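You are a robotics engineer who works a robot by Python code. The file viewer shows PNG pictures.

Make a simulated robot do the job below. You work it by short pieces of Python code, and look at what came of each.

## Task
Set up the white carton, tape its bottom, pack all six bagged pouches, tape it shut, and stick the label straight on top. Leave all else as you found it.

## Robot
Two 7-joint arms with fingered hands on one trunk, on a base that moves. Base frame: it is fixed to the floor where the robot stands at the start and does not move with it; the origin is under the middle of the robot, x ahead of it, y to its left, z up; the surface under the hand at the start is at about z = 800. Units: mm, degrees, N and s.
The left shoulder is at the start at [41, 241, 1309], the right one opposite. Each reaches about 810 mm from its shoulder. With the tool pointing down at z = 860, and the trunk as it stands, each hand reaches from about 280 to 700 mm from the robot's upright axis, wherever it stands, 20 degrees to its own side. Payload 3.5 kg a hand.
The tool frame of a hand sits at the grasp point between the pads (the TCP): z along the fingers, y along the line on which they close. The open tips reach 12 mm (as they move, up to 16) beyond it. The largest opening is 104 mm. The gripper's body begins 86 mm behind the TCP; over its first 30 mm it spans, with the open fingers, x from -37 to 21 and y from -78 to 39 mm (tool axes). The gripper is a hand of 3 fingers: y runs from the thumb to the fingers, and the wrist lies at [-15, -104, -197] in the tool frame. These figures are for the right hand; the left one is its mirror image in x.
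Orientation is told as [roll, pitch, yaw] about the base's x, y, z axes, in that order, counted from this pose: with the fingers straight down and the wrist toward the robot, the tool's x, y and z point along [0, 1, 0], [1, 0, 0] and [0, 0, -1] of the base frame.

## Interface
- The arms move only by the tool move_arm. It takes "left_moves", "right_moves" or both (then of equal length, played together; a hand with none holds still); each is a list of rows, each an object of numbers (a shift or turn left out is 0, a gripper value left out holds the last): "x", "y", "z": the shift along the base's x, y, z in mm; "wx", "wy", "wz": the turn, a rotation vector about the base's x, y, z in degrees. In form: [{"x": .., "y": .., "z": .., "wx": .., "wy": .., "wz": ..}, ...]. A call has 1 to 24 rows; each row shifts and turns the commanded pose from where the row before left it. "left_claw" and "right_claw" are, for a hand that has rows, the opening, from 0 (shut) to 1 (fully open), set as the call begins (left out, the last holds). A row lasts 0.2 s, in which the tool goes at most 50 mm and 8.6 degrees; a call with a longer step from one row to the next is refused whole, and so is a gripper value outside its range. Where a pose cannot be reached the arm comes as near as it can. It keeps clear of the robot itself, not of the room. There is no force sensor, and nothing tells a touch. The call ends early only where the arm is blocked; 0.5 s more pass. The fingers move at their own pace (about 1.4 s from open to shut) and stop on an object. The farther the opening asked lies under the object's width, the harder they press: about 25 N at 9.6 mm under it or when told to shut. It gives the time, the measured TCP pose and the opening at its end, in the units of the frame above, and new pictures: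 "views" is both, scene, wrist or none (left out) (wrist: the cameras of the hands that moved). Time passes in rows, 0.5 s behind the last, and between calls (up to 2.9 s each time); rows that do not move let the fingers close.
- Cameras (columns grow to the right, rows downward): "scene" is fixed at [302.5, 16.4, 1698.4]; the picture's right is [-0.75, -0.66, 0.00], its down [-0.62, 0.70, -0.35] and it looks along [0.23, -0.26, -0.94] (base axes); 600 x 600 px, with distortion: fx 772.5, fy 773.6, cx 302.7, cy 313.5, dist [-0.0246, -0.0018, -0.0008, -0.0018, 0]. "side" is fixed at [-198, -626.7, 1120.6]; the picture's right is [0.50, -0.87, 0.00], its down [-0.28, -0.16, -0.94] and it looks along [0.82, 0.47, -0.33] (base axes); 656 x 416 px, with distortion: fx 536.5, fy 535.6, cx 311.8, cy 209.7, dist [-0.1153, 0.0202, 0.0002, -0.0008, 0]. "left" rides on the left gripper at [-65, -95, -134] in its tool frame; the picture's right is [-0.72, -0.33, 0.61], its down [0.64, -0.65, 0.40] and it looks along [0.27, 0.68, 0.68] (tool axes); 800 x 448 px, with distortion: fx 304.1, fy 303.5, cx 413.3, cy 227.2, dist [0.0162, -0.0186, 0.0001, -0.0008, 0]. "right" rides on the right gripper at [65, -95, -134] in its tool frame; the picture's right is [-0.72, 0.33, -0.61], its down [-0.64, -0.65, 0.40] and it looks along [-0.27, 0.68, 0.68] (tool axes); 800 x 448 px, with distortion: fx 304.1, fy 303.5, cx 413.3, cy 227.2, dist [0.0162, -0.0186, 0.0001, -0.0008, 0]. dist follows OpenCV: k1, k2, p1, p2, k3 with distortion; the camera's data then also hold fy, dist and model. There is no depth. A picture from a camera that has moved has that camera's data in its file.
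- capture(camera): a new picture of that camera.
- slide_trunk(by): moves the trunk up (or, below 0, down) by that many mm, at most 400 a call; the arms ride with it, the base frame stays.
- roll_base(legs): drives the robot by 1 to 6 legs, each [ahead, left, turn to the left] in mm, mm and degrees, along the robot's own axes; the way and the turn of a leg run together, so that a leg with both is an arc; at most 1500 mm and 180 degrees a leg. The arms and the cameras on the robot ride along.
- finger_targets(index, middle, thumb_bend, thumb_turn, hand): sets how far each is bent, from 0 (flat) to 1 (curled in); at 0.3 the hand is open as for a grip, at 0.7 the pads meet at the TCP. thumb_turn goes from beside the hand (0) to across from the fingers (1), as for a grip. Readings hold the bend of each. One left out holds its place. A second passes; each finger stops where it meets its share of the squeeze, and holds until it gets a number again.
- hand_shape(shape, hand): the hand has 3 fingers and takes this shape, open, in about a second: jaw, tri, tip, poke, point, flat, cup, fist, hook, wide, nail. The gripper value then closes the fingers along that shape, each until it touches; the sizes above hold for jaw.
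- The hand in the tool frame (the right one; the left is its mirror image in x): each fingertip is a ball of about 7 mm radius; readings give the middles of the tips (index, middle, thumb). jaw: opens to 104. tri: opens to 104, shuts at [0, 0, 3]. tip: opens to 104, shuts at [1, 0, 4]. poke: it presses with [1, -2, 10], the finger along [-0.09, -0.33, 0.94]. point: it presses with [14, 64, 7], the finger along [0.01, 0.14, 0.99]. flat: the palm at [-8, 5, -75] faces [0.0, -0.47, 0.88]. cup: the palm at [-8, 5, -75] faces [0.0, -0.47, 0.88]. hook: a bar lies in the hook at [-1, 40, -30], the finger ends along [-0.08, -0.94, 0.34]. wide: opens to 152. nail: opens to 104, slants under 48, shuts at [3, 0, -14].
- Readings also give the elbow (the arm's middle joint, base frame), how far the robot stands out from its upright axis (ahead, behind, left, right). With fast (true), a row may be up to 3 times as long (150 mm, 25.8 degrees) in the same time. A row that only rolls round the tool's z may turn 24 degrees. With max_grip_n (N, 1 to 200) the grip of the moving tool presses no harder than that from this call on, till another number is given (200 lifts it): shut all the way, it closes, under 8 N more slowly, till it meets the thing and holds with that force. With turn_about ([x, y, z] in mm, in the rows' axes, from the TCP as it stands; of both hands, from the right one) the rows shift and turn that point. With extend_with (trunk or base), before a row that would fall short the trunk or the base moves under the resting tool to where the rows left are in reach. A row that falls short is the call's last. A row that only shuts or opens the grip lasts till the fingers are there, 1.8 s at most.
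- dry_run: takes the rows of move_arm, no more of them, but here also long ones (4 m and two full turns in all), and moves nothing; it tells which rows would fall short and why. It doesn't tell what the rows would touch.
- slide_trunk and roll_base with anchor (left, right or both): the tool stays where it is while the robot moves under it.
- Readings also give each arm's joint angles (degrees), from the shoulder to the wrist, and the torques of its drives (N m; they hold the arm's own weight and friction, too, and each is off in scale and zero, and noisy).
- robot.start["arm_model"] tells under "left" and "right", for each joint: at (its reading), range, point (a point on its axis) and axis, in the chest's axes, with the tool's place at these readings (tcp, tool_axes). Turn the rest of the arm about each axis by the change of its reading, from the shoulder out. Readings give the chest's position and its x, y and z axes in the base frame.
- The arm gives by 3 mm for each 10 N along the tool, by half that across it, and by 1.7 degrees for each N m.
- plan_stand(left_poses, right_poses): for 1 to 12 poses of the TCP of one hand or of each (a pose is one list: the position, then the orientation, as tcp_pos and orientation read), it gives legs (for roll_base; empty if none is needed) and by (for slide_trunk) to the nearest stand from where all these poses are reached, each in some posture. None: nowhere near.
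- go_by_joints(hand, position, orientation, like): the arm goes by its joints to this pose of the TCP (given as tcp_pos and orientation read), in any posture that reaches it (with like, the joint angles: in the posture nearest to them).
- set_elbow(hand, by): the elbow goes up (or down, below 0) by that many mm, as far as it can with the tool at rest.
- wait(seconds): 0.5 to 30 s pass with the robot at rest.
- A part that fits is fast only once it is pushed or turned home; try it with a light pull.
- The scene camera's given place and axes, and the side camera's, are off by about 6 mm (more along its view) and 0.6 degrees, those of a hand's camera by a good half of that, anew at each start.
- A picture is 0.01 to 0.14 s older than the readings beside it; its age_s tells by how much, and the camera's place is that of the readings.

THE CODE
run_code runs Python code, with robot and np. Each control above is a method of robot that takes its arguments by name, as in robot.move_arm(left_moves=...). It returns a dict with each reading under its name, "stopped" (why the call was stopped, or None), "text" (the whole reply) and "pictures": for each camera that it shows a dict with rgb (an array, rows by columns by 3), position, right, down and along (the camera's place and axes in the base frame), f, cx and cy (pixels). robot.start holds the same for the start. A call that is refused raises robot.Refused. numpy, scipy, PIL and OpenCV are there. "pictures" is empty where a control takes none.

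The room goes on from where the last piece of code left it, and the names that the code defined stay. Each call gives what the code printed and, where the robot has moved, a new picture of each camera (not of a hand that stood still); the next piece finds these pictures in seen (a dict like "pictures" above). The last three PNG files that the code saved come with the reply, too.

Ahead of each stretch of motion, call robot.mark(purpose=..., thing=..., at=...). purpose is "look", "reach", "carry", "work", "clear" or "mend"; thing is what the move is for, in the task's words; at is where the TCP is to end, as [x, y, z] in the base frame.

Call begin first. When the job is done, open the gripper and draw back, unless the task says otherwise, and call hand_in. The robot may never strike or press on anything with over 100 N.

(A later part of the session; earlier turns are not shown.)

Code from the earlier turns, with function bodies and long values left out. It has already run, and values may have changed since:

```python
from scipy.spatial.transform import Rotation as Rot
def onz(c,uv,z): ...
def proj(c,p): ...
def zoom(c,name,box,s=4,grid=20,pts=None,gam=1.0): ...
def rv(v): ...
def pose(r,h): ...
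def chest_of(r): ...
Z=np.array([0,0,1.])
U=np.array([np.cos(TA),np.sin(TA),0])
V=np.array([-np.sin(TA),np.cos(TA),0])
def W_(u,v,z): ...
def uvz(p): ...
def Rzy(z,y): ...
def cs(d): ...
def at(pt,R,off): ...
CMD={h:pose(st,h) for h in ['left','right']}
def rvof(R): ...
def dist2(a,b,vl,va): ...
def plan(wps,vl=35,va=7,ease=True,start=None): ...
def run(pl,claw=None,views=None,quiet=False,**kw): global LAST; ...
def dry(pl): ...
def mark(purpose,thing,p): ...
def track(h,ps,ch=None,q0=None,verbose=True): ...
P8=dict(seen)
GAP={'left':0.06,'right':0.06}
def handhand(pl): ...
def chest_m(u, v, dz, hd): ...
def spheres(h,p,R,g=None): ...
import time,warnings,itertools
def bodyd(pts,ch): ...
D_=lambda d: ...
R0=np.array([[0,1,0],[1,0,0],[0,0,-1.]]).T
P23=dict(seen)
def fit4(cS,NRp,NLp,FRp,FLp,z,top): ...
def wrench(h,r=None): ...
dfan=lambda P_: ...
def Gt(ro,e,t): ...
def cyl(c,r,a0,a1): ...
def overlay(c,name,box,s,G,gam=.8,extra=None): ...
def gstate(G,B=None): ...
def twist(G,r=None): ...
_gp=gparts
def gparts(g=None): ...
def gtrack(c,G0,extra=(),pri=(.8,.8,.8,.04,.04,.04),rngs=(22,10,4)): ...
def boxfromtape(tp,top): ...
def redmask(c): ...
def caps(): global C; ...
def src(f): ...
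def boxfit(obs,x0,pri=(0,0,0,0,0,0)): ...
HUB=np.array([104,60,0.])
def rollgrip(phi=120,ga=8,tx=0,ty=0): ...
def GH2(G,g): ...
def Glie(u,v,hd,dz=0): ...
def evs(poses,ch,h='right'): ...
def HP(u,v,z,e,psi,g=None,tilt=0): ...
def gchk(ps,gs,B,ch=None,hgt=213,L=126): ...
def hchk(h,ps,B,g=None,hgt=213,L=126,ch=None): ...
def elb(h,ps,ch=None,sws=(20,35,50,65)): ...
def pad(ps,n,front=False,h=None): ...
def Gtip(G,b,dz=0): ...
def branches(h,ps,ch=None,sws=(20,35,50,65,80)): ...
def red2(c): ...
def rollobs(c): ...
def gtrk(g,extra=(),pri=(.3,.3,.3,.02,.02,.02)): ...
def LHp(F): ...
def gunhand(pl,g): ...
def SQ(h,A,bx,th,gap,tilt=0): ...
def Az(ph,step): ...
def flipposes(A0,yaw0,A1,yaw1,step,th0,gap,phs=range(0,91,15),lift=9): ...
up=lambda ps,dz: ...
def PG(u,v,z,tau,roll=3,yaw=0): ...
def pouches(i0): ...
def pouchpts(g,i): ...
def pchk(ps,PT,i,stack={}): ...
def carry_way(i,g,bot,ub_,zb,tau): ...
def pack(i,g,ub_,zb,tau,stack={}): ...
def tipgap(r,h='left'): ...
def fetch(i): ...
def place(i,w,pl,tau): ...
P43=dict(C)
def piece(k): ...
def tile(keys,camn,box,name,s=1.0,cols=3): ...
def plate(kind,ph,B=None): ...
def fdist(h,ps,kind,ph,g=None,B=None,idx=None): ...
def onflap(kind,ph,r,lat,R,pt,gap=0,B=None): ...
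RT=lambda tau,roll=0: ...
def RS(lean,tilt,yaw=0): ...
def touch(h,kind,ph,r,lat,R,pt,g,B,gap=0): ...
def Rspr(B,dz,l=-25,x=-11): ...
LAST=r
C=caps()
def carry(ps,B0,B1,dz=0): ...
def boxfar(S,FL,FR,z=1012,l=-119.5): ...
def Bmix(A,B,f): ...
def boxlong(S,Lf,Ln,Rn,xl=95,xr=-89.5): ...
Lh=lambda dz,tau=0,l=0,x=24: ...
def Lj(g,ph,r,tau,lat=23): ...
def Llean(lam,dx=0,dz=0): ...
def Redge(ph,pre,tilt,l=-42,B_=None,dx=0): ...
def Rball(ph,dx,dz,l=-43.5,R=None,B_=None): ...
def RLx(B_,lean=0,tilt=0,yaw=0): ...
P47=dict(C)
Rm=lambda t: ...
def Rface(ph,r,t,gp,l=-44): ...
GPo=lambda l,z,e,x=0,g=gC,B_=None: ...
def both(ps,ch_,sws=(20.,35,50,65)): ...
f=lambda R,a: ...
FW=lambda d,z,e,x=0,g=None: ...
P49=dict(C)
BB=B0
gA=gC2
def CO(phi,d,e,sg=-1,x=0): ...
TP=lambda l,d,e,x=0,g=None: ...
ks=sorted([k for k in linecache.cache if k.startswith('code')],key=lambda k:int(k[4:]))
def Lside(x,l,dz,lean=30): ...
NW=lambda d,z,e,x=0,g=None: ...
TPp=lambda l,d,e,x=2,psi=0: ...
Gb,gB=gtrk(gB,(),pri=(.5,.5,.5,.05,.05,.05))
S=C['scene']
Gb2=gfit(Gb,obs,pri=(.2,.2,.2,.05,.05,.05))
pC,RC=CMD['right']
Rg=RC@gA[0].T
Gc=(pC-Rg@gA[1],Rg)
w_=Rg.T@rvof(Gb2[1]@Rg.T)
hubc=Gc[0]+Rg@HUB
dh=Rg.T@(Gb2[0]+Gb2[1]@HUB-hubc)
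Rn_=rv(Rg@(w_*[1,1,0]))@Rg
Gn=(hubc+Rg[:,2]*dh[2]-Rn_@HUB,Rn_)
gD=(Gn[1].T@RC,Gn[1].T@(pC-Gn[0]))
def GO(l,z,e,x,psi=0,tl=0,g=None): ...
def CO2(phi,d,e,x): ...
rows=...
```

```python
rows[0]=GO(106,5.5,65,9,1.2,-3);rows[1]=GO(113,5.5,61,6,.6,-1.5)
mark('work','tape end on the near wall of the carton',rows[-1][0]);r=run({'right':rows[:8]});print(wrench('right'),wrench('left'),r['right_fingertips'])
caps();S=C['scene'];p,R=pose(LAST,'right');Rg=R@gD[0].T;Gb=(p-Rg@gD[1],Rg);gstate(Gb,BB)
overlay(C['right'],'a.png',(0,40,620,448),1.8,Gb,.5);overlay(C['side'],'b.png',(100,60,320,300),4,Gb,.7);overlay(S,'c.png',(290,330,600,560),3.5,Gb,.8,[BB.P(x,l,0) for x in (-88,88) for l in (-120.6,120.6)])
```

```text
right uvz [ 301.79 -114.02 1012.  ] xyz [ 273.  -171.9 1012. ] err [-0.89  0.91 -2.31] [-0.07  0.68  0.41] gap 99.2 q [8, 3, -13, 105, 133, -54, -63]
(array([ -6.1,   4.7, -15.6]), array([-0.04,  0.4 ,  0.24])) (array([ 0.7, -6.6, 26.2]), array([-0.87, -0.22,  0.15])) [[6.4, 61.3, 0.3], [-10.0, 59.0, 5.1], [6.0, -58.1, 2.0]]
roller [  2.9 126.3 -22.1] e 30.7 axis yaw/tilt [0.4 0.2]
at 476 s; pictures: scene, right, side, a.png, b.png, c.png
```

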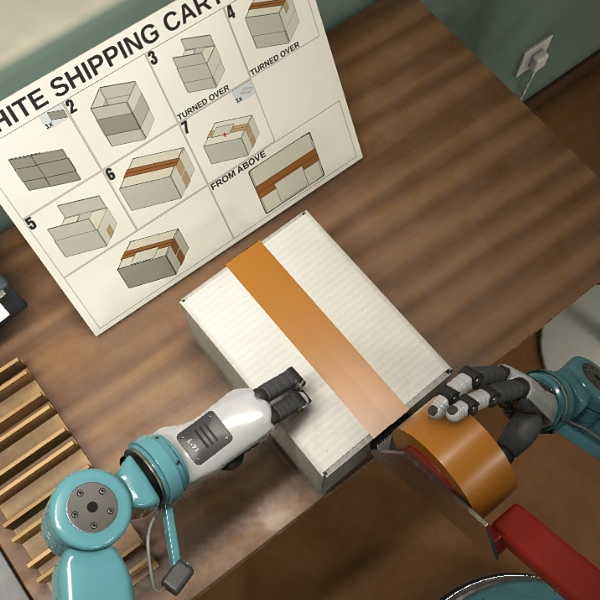

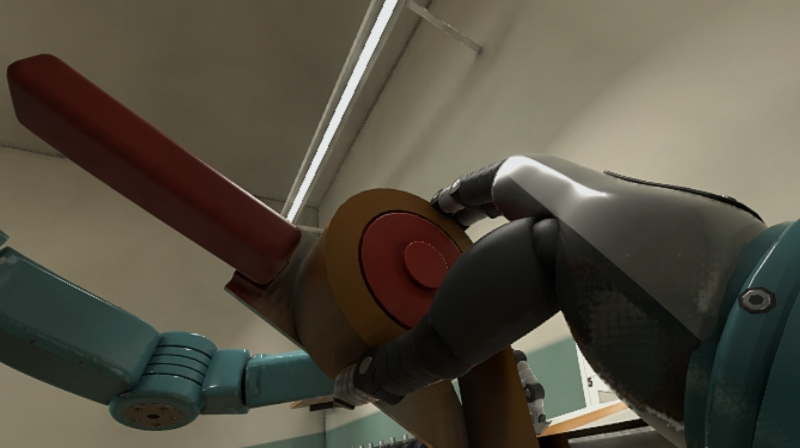

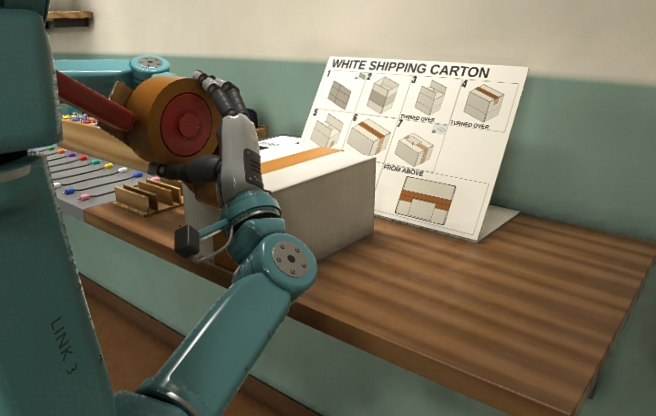

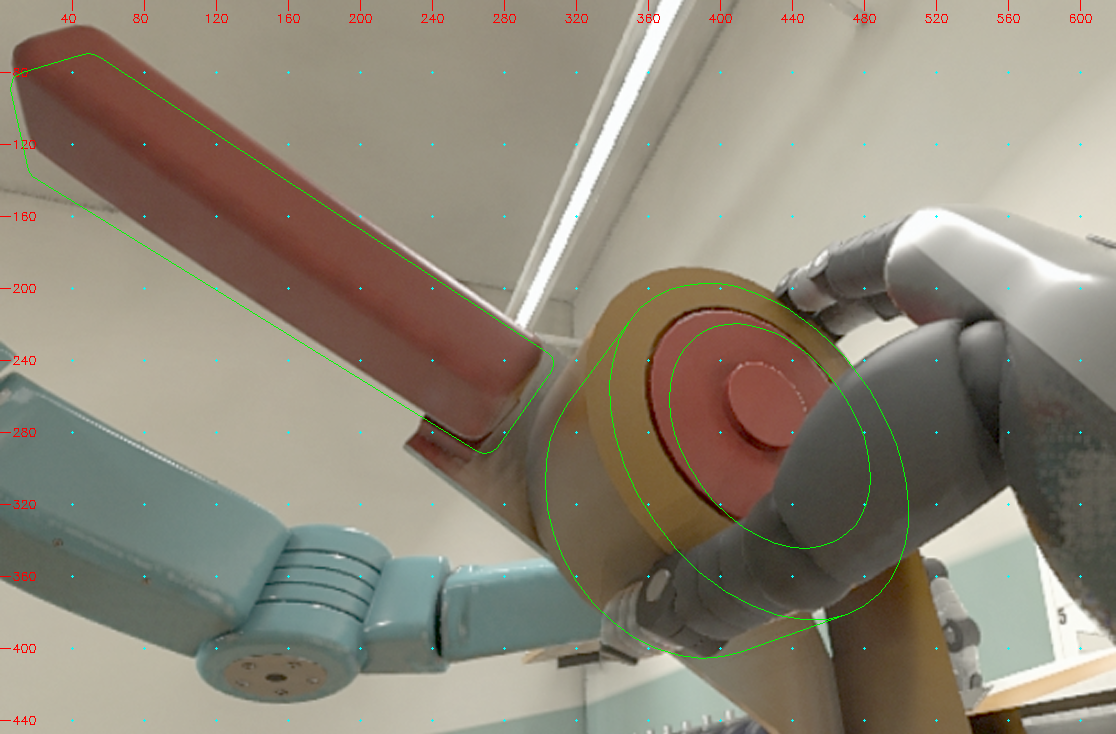

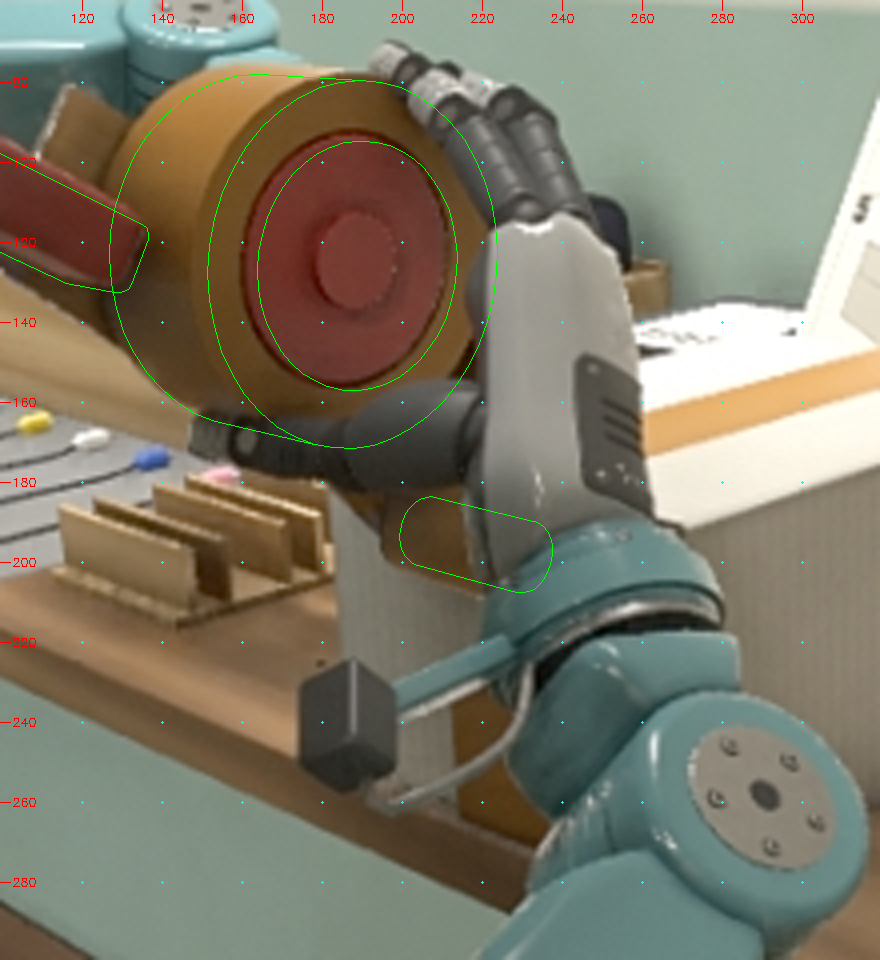

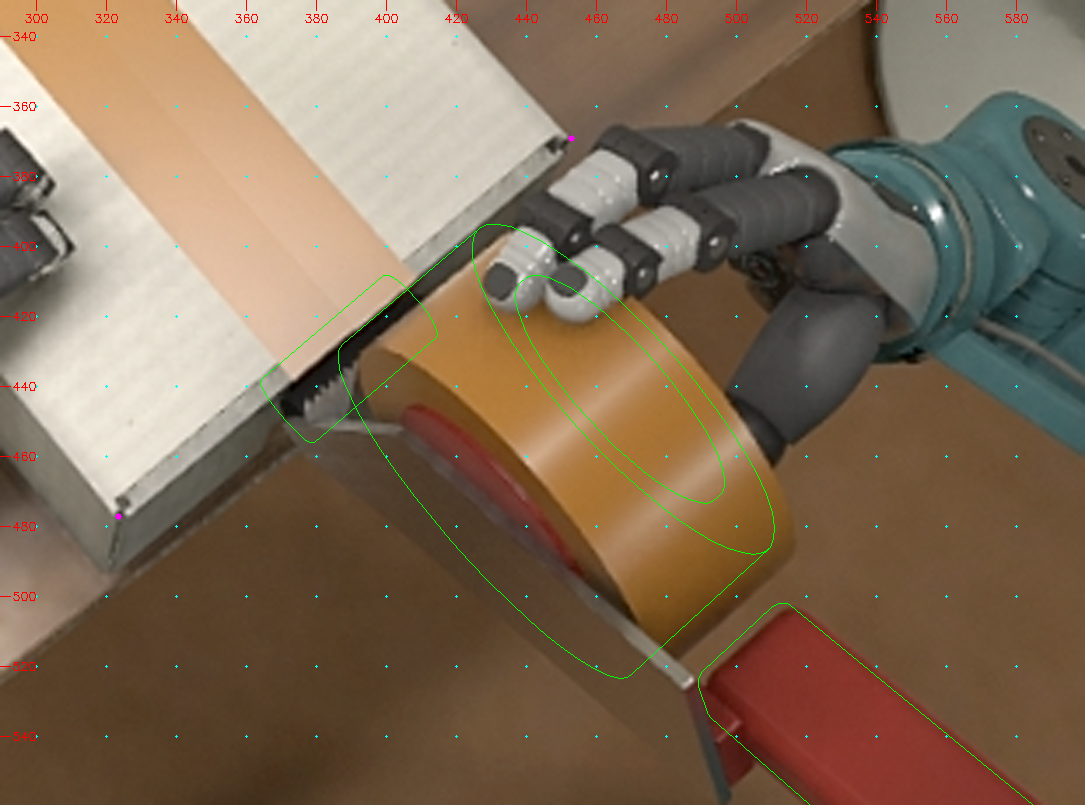

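```python
rows2=[GO(120.5,-19,28.5,2),GO(120.5,-28,27,2),GO(120.5,-38,26,2),GO(120.5,-48,25.5,2),GO(120.5,-57,25,2)]
hchk('right',rows2,BB,1,hgt=129,L=122);r=run({'right':rows2});print(wrench('right'),wrench('left'),r['right_fingertips'])
caps();S=C['scene'];p,R=pose(LAST,'right');Rg=R@gD[0].T;Gb=(p-Rg@gD[1],Rg);gstate(Gb,BB)
overlay(C['side'],'b.png',(100,80,320,320),4,Gb,.7);overlay(S,'c.png',(290,330,600,560),3.5,Gb,.6,[BB.P(x,l,0) for x in (-88,88) for l in (-120.6,120.6)])
```

```text
right box [48, 48, 47, 46, 44] body 146 table 28 board 341
right uvz [ 295.69 -113.63  970.3 ] xyz [ 267.1 -170.3  970.3] err [-1.6   1.68  0.03] [0.1  1.33 0.31] gap 99.1 q [8, 1, -11, 95, 135, -64, -73]
(array([-11.2,   6.3,  -0.6]), array([0.06, 0.78, 0.19])) (array([ 9.9, -9.2, 30. ]), array([-0.87, -0.22,  0.21])) [[6.8, 63.2, 0.1], [-8.7, 59.2, 4.6], [3.9, -57.2, 1.8]]
roller [  3.6 124.7 -58.7] e 26.3 axis yaw/tilt [0.3 0.1]
at 477 s; pictures: scene, right, side, b.png, c.png
```

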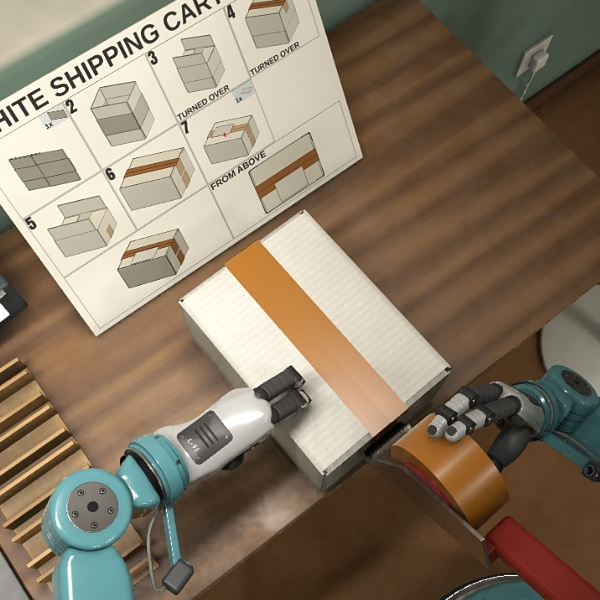

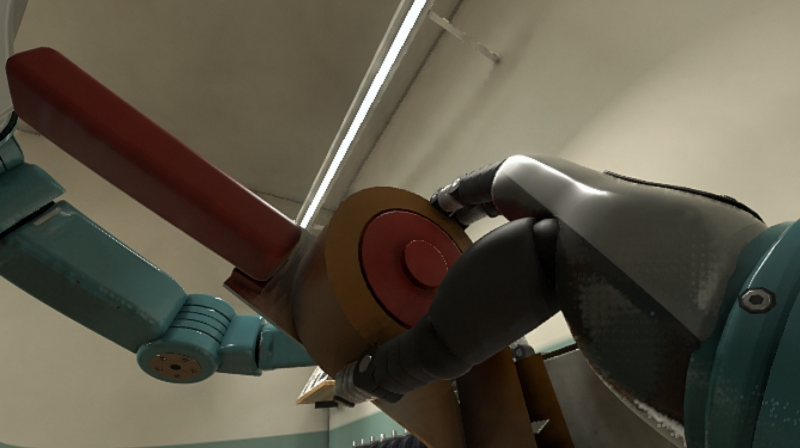

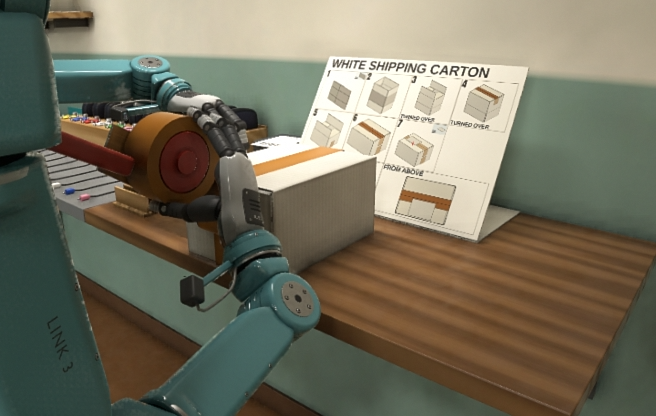

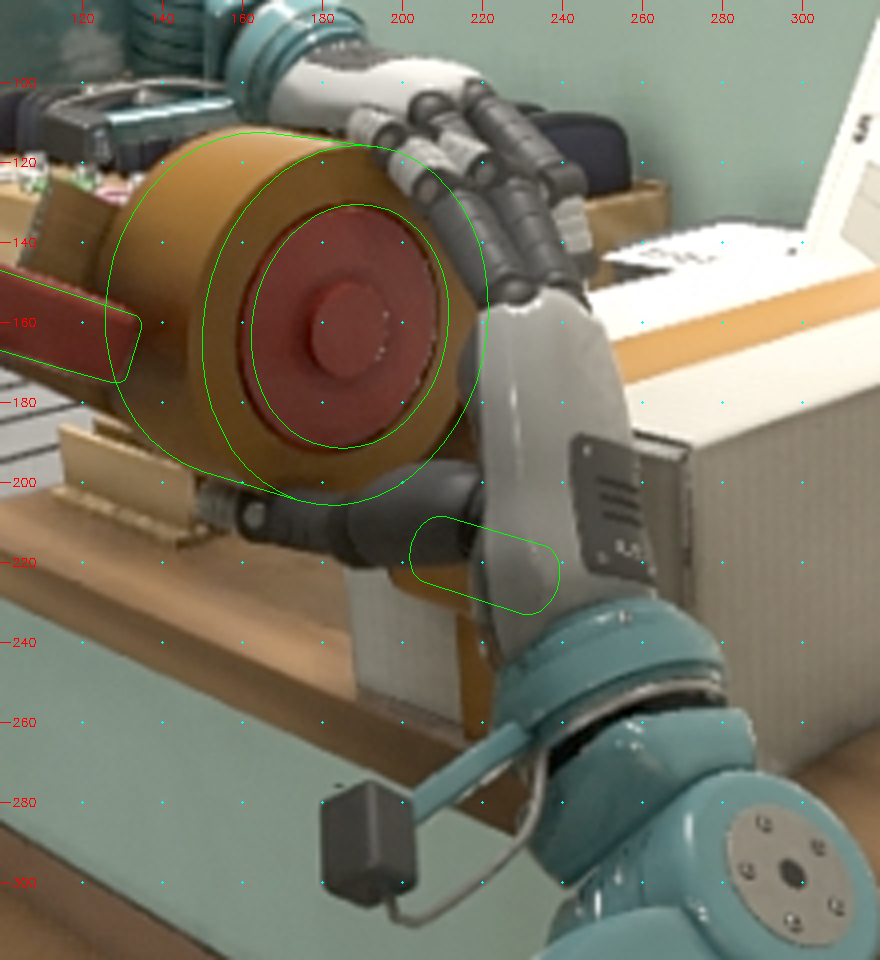

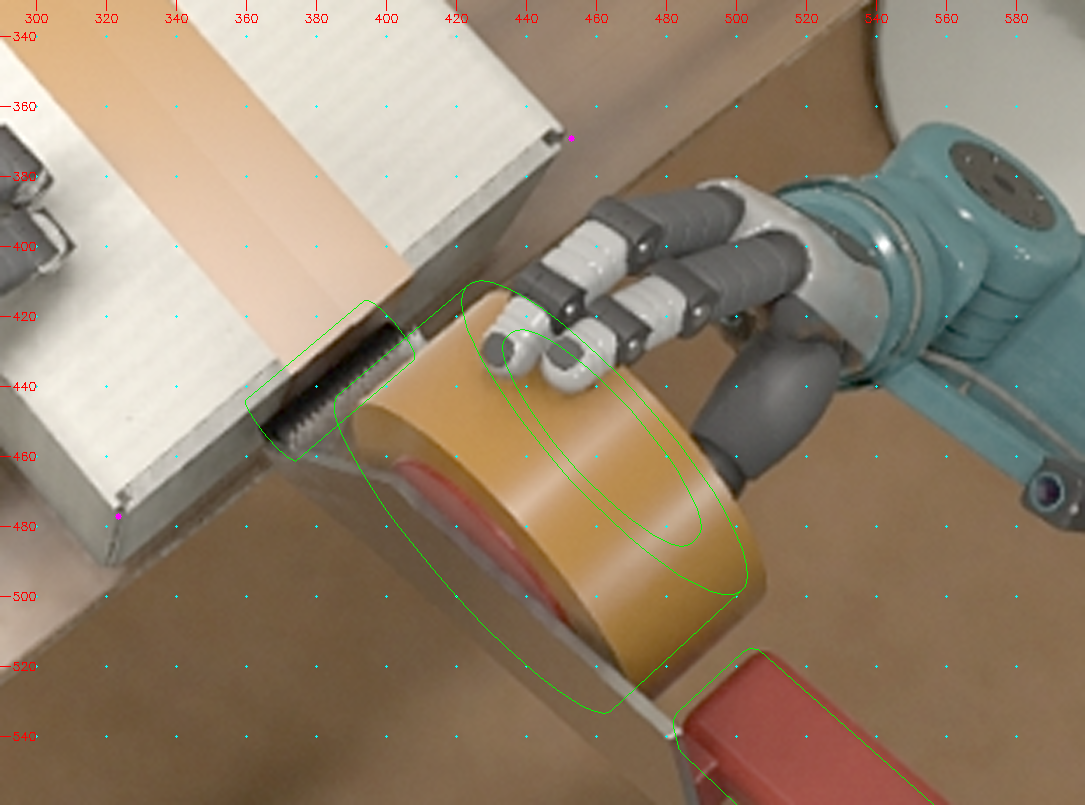

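```python
wR=[GO(137,-62,34,2),GO(166,-64,47,0),GO(196,-50,62,-12),GO(210,-10,72,-42),GO(204,34,78,-76)]
pl=plan({'right':wR},vl=28,va=7);print(len(pl['right']));gchk(pl['right'],[gD],BB,hgt=129,L=122);hchk('right',pl['right'],BB,1,hgt=129,L=122);track('right',pl['right']);d=dry(pl)
GH_=Glie(531.5,-430,10.6);tgH=GH2(GH_,gD);bx=LAST['robot x, y, heading'];b0=uvz(np.r_[bx[:2],0])[:2];print(b0,chest_of(LAST)[0],LAST['trunk travel left (down, up)'])
for du in (90,110,130,150): print(du,[(dz,both(tgH,chest_m(b0[0]+du,b0[1]+du*.09,dz,-6.4))) for dz in (-155,)])
```

```text
11
gun box [-9, 3, 17, 28, 38, 44, 53, 61, 65, 69, 73] 
   body [54, 58, 62, 68, 77, 88, 100, 113, 124, 139, 147] table 54 board 310
right box [45, 49, 54, 59, 62, 66, 76, 95, 114, 133, 142] body 113 table 36 board 349
right [(5, 25, 3), (5, 25, 6), (5, 26, 6), (5, 27, 8), (10, 28, 8), (15, 23, 10), (25, 17, 11), (40, 11, 25), (55, 7, 14), (65, 5, 9), (70, 5, 5)] [ 25.  61. -41. 139. 125.  17.  13.]
every row is in reach
right fingertips at the last pose, as now bent (base frame): [[340.0, -271.0, 1098.0], [340.0, -263.0, 1083.0], [227.0, -236.0, 1074.0]]
[-109.42 -140.33] [ -74.4 -124.6 1156.2] [-251.0, 503.0]
90 [(-155, [([56, 12, -16, 62, -24, -98, 86], 16, 20.0), ([56, 12, -16, 62, 156, 98, -94], 8, 20.0)])]
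110 [(-155, [([51, 13, -15, 70, -24, -102, 84], 13, 20.0), ([51, 13, -15, 70, 156, 102, -96], 8, 20.0)])]
130 [(-155, [([47, 14, -14, 77, -25, -105, 83], 10, 20.0), ([47, 14, -14, 77, 155, 105, -97], 8, 20.0)])]
150 [(-155, [([43, 15, -13, 84, -25, -107, 82], 7, 20.0), ([43, 15, -13, 84, 155, 107, -98], 7, 20.0)])]
at 477 s; pictures: scene, side
```

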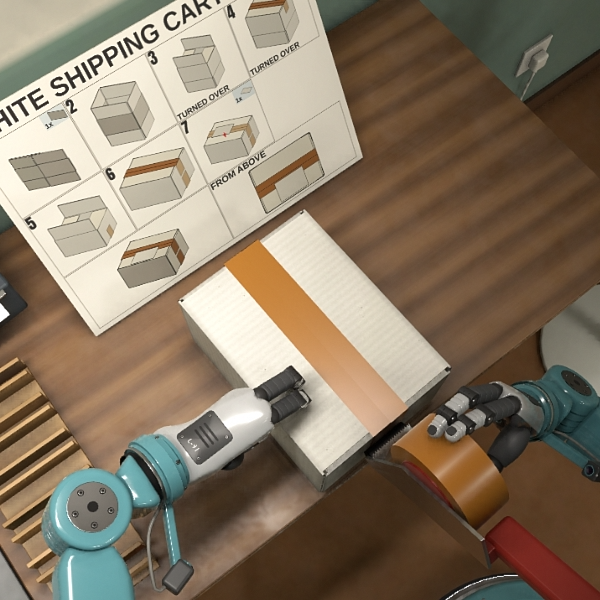

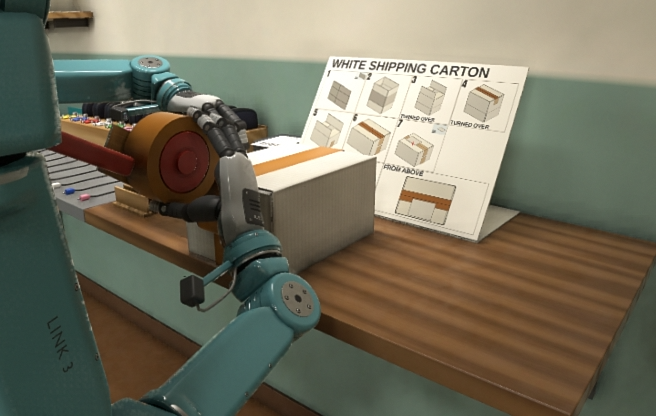

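```python
wR=[GO(137,-62,34,2),GO(166,-64,47,0),GO(188,-48,61,-16),GO(190,-10,72,-52),GO(176,30,80,-100)]
pl=plan({'right':wR},vl=28,va=7);gchk(pl['right'],[gD],BB,hgt=129,L=122);track('right',pl['right']);elb('right',pl['right'][-1:])
mark('work','cut the tape',wR[-1][0]);r=run(pl);print(wrench('right'),wrench('left'),r['right_fingertips'],dfan(np.array(r['right_elbow'])))
caps();S=C['scene'];zoom(C['side'],'a.png',(150,120,400,310),4.5,20,None,.7);zoom(S,'b.png',(290,330,530,520),4.5,20,None,.6)
```

```text
gun box [-9, 4, 18, 30, 38, 43, 44, 43, 43, 47, 49] 
   body [54, 58, 62, 70, 82, 97, 115, 137, 156, 177, 189] table 54 board 310
right [(5, 25, 3), (5, 26, 6), (5, 26, 7), (10, 31, 9), (15, 27, 8), (25, 21, 11), (35, 17, 9), (45, 13, 37), (55, 11, 17), (60, 11, 18), (65, 11, 18)] [ 20.  58. -29. 132. 132.   7.  10.]
   [([22, -472, 868], 248, 11), ([32, -531, 896], 242, 11), ([48, -580, 937], 217, 11), ([71, -616, 987], 192, 11)]
right uvz [ 358.63 -215.32 1075.6 ] xyz [ 308.5 -282.5 1075.6] err [ 0.88 -1.08 -0.49] [ 0.13 -0.14 -0.07] gap 99.3 q [18, 56, -27, 132, 141, 5, 0]
(array([ 6.6, -4.4, -2.8]), array([ 0.08, -0.08, -0.04])) (array([12.5, -9.6, 30.8]), array([-0.93, -0.21,  0.21])) [[6.1, 62.2, 0.1], [-11.0, 59.6, 4.8], [0.2, -57.1, 2.7]] 196.77819228111716
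at 480 s; pictures: scene, right, side, a.png, b.png
```

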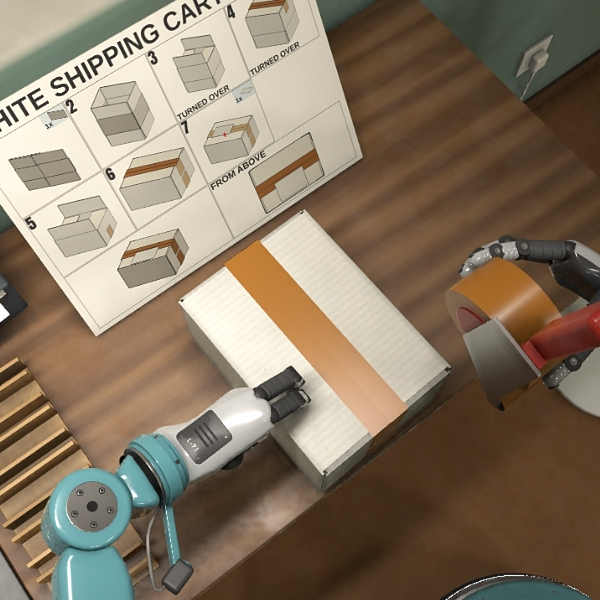

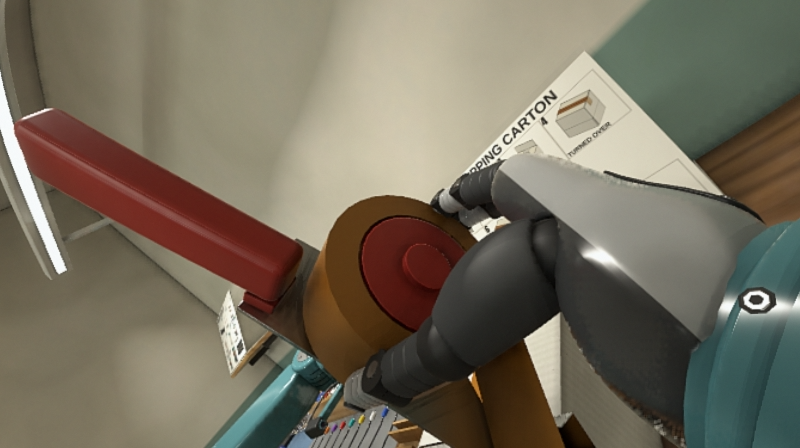

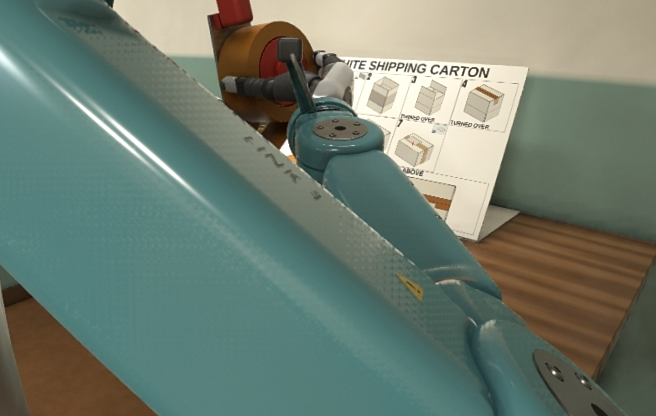

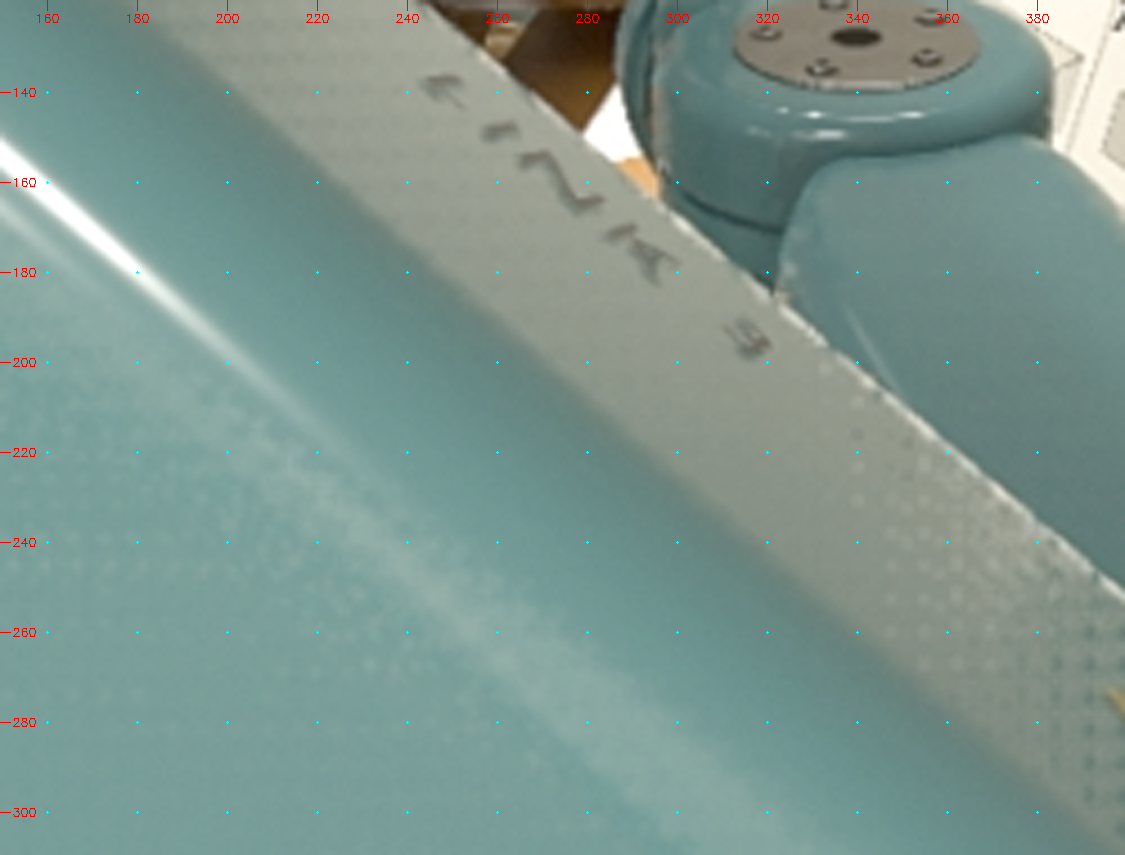

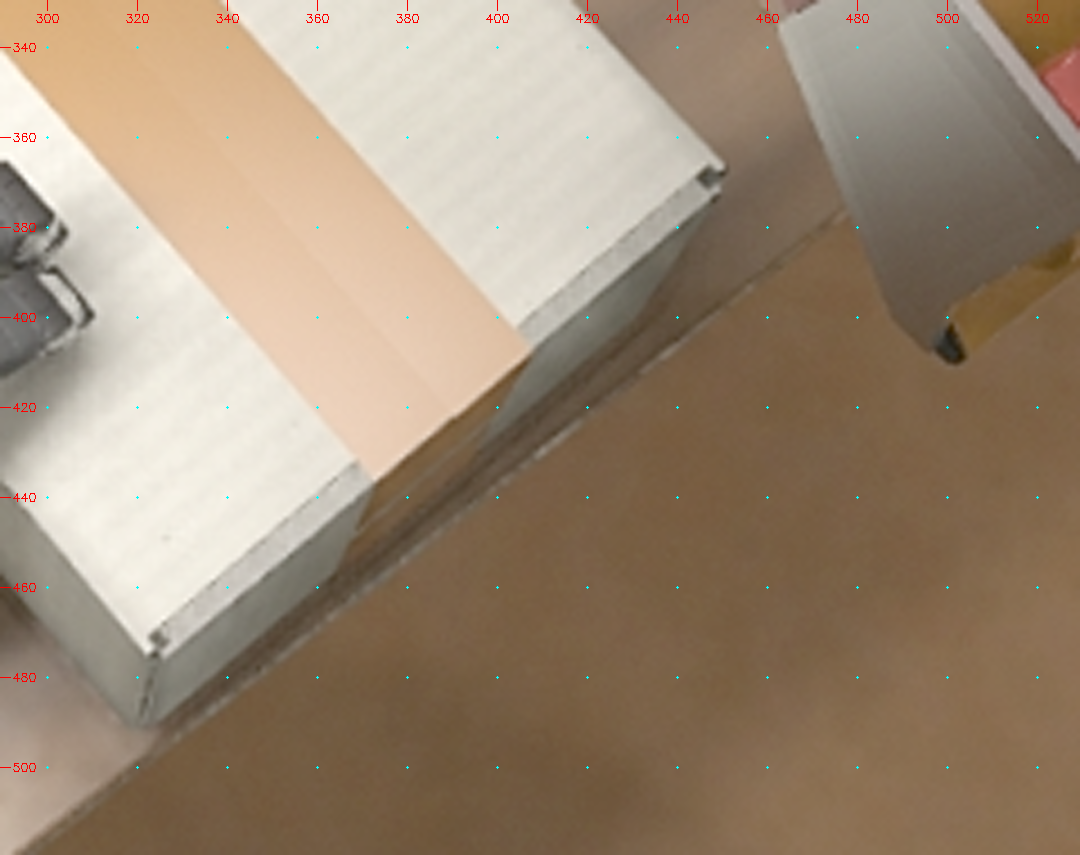

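```python
pics=[(k,v) for k,v in globals().items() if k[0]=='P' and k[1:].isdigit() and isinstance(v,dict)]
LC=W_(785,197,876);out=[]
for k,v in pics:
    for cn in ('left','right'):
        if cn in v and isinstance(v[cn],dict) and 'position' in v[cn]:
            c=v[cn];dd=LC-np.array(c['position']);z=dd@np.array(c['along'])
            if z>50:
                q=proj(c,[LC])[0]
                if 30<q[0]<770 and 20<q[1]<430: out.append((round(float(np.linalg.norm(dd))),k,cn,np.round(q).tolist()))
out.sort();print(out[:14])
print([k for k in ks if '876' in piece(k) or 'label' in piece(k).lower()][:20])
zoom(P49['right'],'a.png',(660,0,800,120),6,0,None,.9);zoom(P47['scene'],'b.png',(190,100,340,225),7,0,None,1)
```

```text
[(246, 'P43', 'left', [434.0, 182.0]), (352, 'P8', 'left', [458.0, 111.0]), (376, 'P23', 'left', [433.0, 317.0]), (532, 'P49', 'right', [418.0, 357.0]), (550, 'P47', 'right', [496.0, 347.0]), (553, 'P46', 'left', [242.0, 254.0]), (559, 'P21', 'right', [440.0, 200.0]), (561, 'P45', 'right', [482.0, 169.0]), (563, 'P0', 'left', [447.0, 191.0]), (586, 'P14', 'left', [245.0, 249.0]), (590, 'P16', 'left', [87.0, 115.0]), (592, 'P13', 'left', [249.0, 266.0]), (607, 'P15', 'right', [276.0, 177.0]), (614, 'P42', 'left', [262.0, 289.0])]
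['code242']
at 480 s; pictures: a.png, b.png
```

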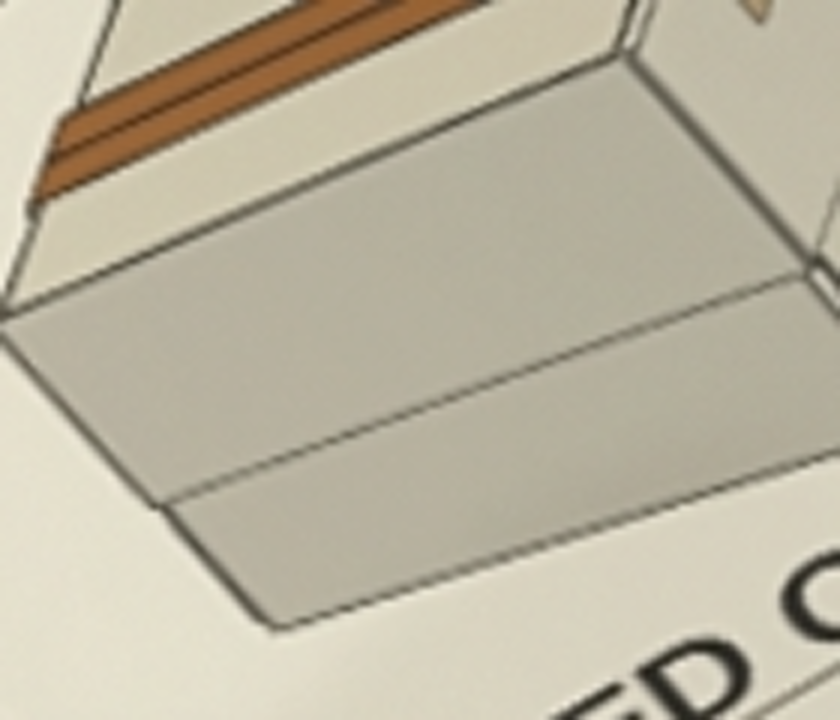

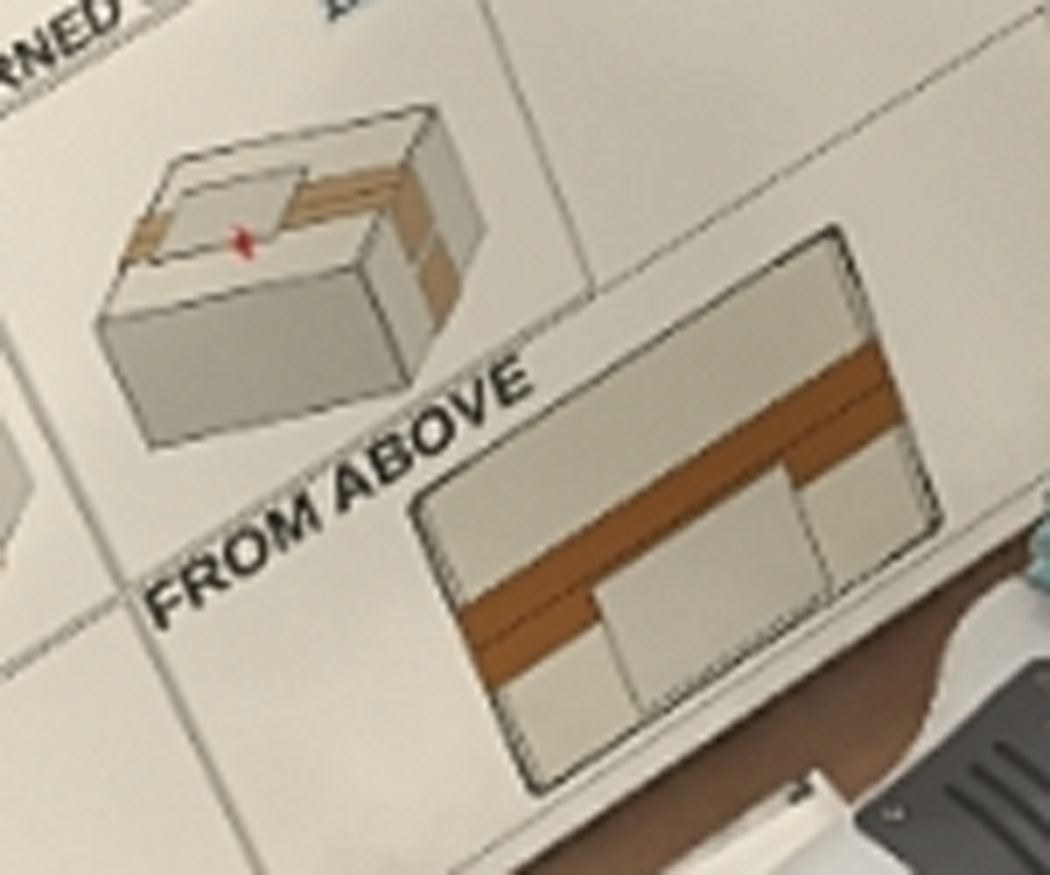

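```python
zoom(P43['left'],'a.png',(320,60,580,300),4,20,None,.9);zoom(P8['left'],'b.png',(360,20,580,220),4.5,20,None,.9);zoom(P23['left'],'c.png',(340,230,560,420),4.5,20,None,.9)
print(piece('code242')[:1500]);print([uvz(np.array(p['left']['position'])).round() for p in (P43,P8,P23)])
```

```text
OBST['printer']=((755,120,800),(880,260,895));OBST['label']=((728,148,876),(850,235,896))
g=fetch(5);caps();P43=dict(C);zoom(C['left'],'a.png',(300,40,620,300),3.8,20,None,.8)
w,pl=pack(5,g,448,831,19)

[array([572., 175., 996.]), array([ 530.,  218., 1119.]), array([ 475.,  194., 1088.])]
at 480 s; pictures: a.png, b.png, c.png
```

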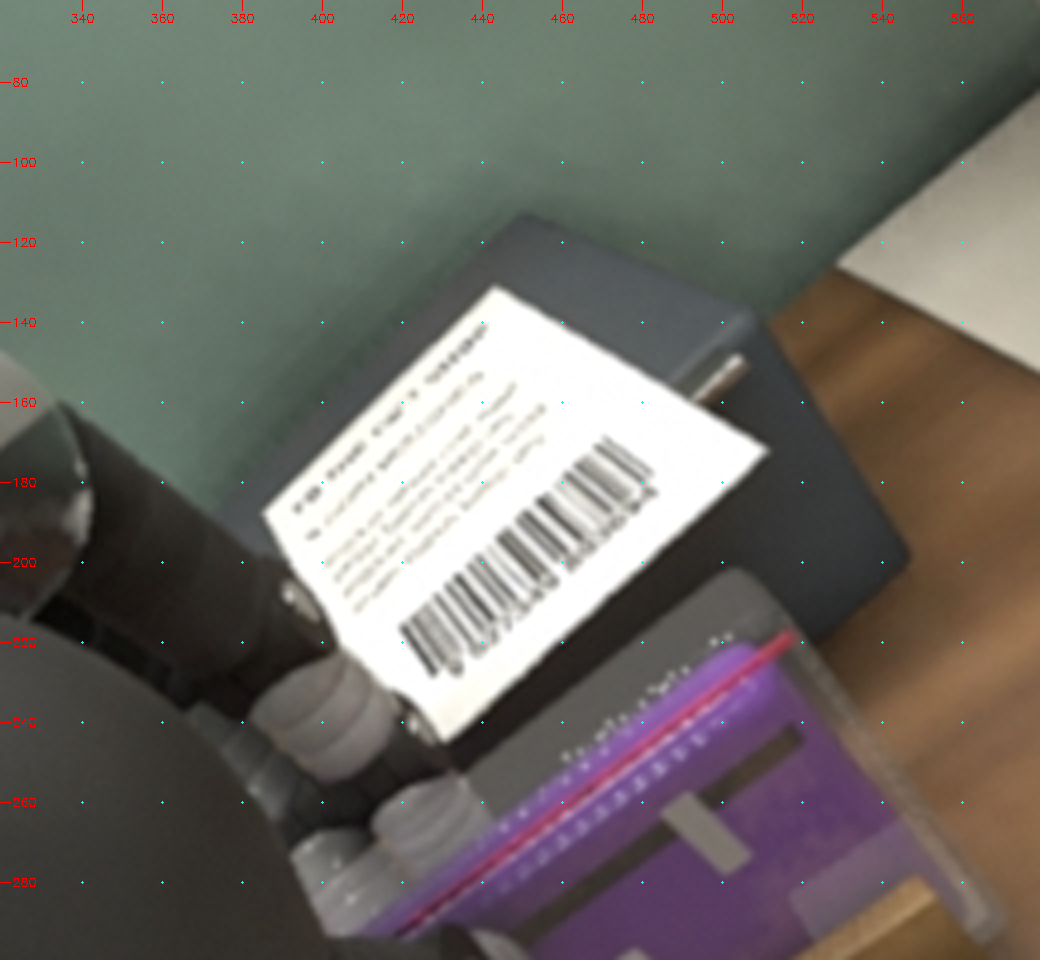

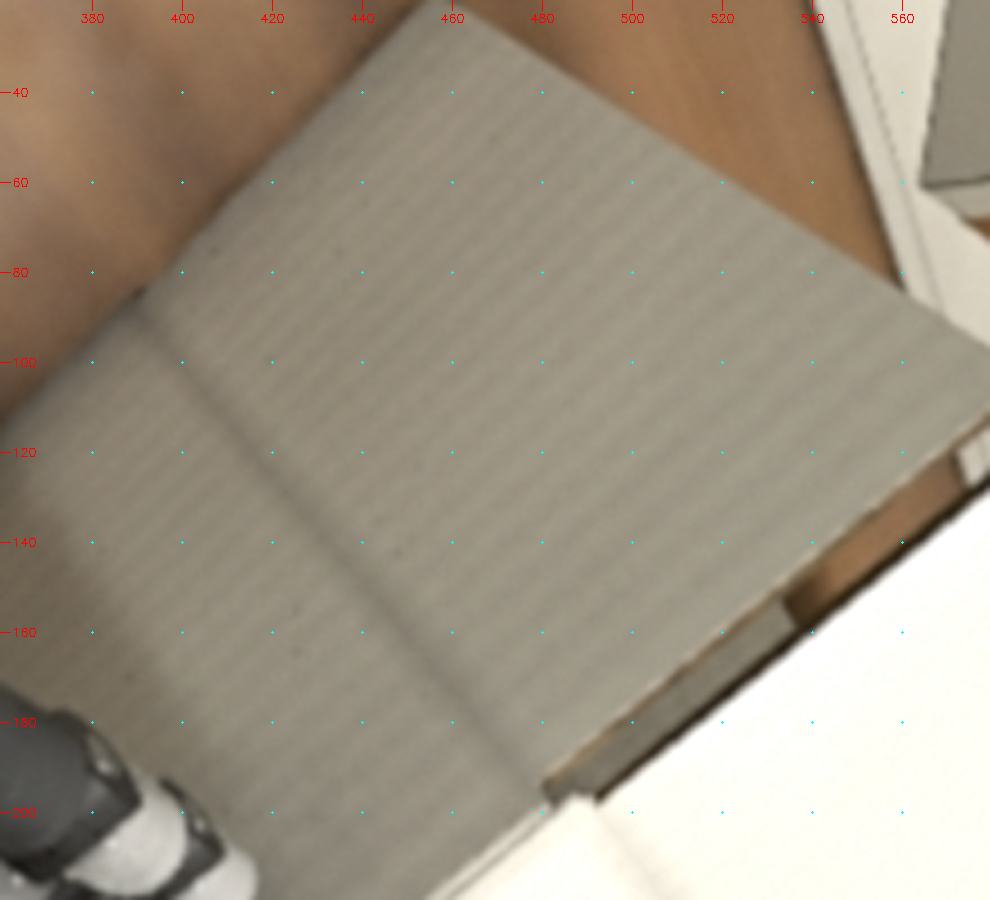

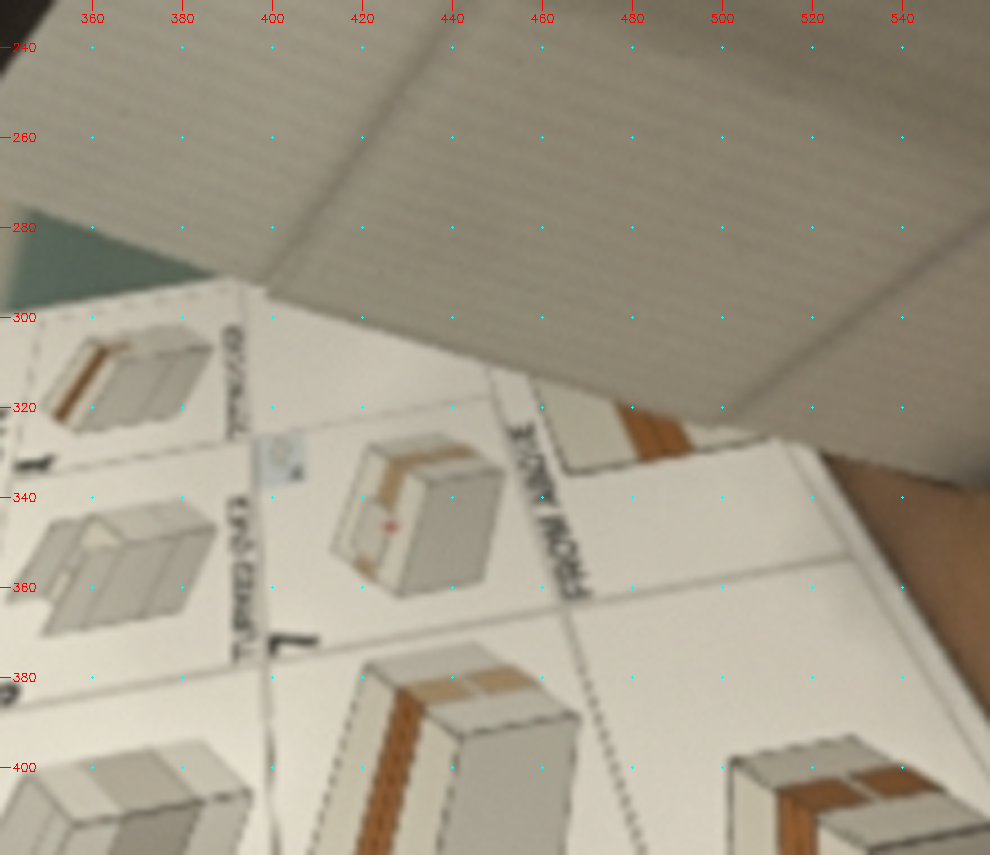

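```python
S=C['scene']
BB=fit4(S,(451,368),(322,475.5),(303.5,208.7),(177.5,300.5),930,930)
def RPk(dr,th,roll=0):
    d_=D_(dr);c,s=cs(th);return rv(d_*roll)@Rzy(d_*c-Z*s,d_*s+Z*c)
LB=np.array([W_(*q,876.3) for q in ((730.7,152.7),(722.4,229.3),(838.5,241.9),(846.8,165.3))]);ld=D_(6.2);ne=(LB[0]+LB[1])/2
PC=np.array([0,0,3.5]);pick=at(ne+ld*15,RPk(6.2,41),PC);byaw=BB.yaw-78.5
plc=at(BB.P(45,43,15),RPk(byaw,46),PC);plc0=at(BB.P(45,14,85),RPk(byaw,46),PC)
def RV(yaw,lean=0): return rv(Z*yaw)@rv(-V*lean)@Rzy(-Z,U)
pin=at(BB.P(45,-40,7),RV(55),PC)
def ori(R):
    M=R@R0.T if 'R0' in globals() else R;return Rot.from_matrix(M).as_euler('xyz',degrees=True)
print(ori(pose(LAST,'left')[1]).round(1),LAST['left_orientation'])
f6=lambda ps:[float(x) for x in np.r_[ps[0],ori(ps[1])].round(1)]
r=robot.plan_stand(left_poses=[f6(p) for p in (pick,up(pick,80),plc0,plc)],right_poses=[f6(p) for p in (tgH,up(tgH,50),pin)]);print(r['text'])
GAP.update(left=0,right=.04);handhand({'left':[plc],'right':[pin]})
for u_,v_,dz in itertools.product((-80,-55,-30),(-170,-135,-100),(-155,-200)):
    c_=chest_m(u_,v_,dz,-6.4);cs_,rad=spheres('left',*plc,0)
    print(u_,v_,dz,'L',evs([pick,up(pick,80),plc0,plc],c_,'left'),round((bodyd(cs_,c_)-rad).min()),'R',evs([tgH,pin],c_))
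```

```text
[493.  -98.2 930. ] 81.2 [[ -87.7  121.     0. ]
 [  87.7  120.     0. ]
 [ -87.6 -120.3    0. ]
 [  87.6 -120.8    0. ]]
[  0.7 -31.5 -99. ] [0.7, -31.5, -99.0]
legs: [[75.0, 0.0, 0.0]]
by: -100.0
hand-hand [20]
-80 -170 -155 L (-99, None) 101 R (-99, None)
-80 -170 -200 L (5, [5, 20, 15, 12]) 85 R (7, [7, 29])
-80 -135 -155 L (-99, None) 91 R (-99, None)
-80 -135 -200 L (9, [9, 25, 19, 16]) 75 R (9, [9, 36])
-80 -100 -155 L (-99, None) 84 R (-99, None)
-80 -100 -200 L (12, [12, 27, 23, 21]) 68 R (9, [9, 42])
-55 -170 -155 L (2, [2, 23, 14, 14]) 78 R (11, [11, 31])
-55 -170 -200 L (8, [23, 39, 10, 8]) 62 R (23, [23, 32])
-55 -135 -155 L (6, [6, 27, 17, 18]) 67 R (13, [13, 38])
-55 -135 -200 L (12, [28, 44, 14, 12]) 51 R (25, [25, 39])
-55 -100 -155 L (9, [9, 30, 22, 22]) 60 R (13, [13, 44])
-55 -100 -200 L (17, [30, 47, 19, 17]) 43 R (28, [28, 45])
-30 -170 -155 L (9, [20, 42, 9, 9]) 55 R (25, [25, 33])
-30 -170 -200 L (3, [42, 59, 5, 3]) 40 R (19, [19, 34])
-30 -135 -155 L (13, [25, 47, 13, 13]) 44 R (27, [27, 40])
-30 -135 -200 L (8, [44, 61, 9, 8]) 28 R (22, [22, 41])
-30 -100 -155 L (17, [27, 50, 17, 18]) 36 R (30, [30, 46])
-30 -100 -200 L (13, [44, 58, 14, 13]) 19 R (24, [24, 47])
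at 480 s; pictures: scene, side
```

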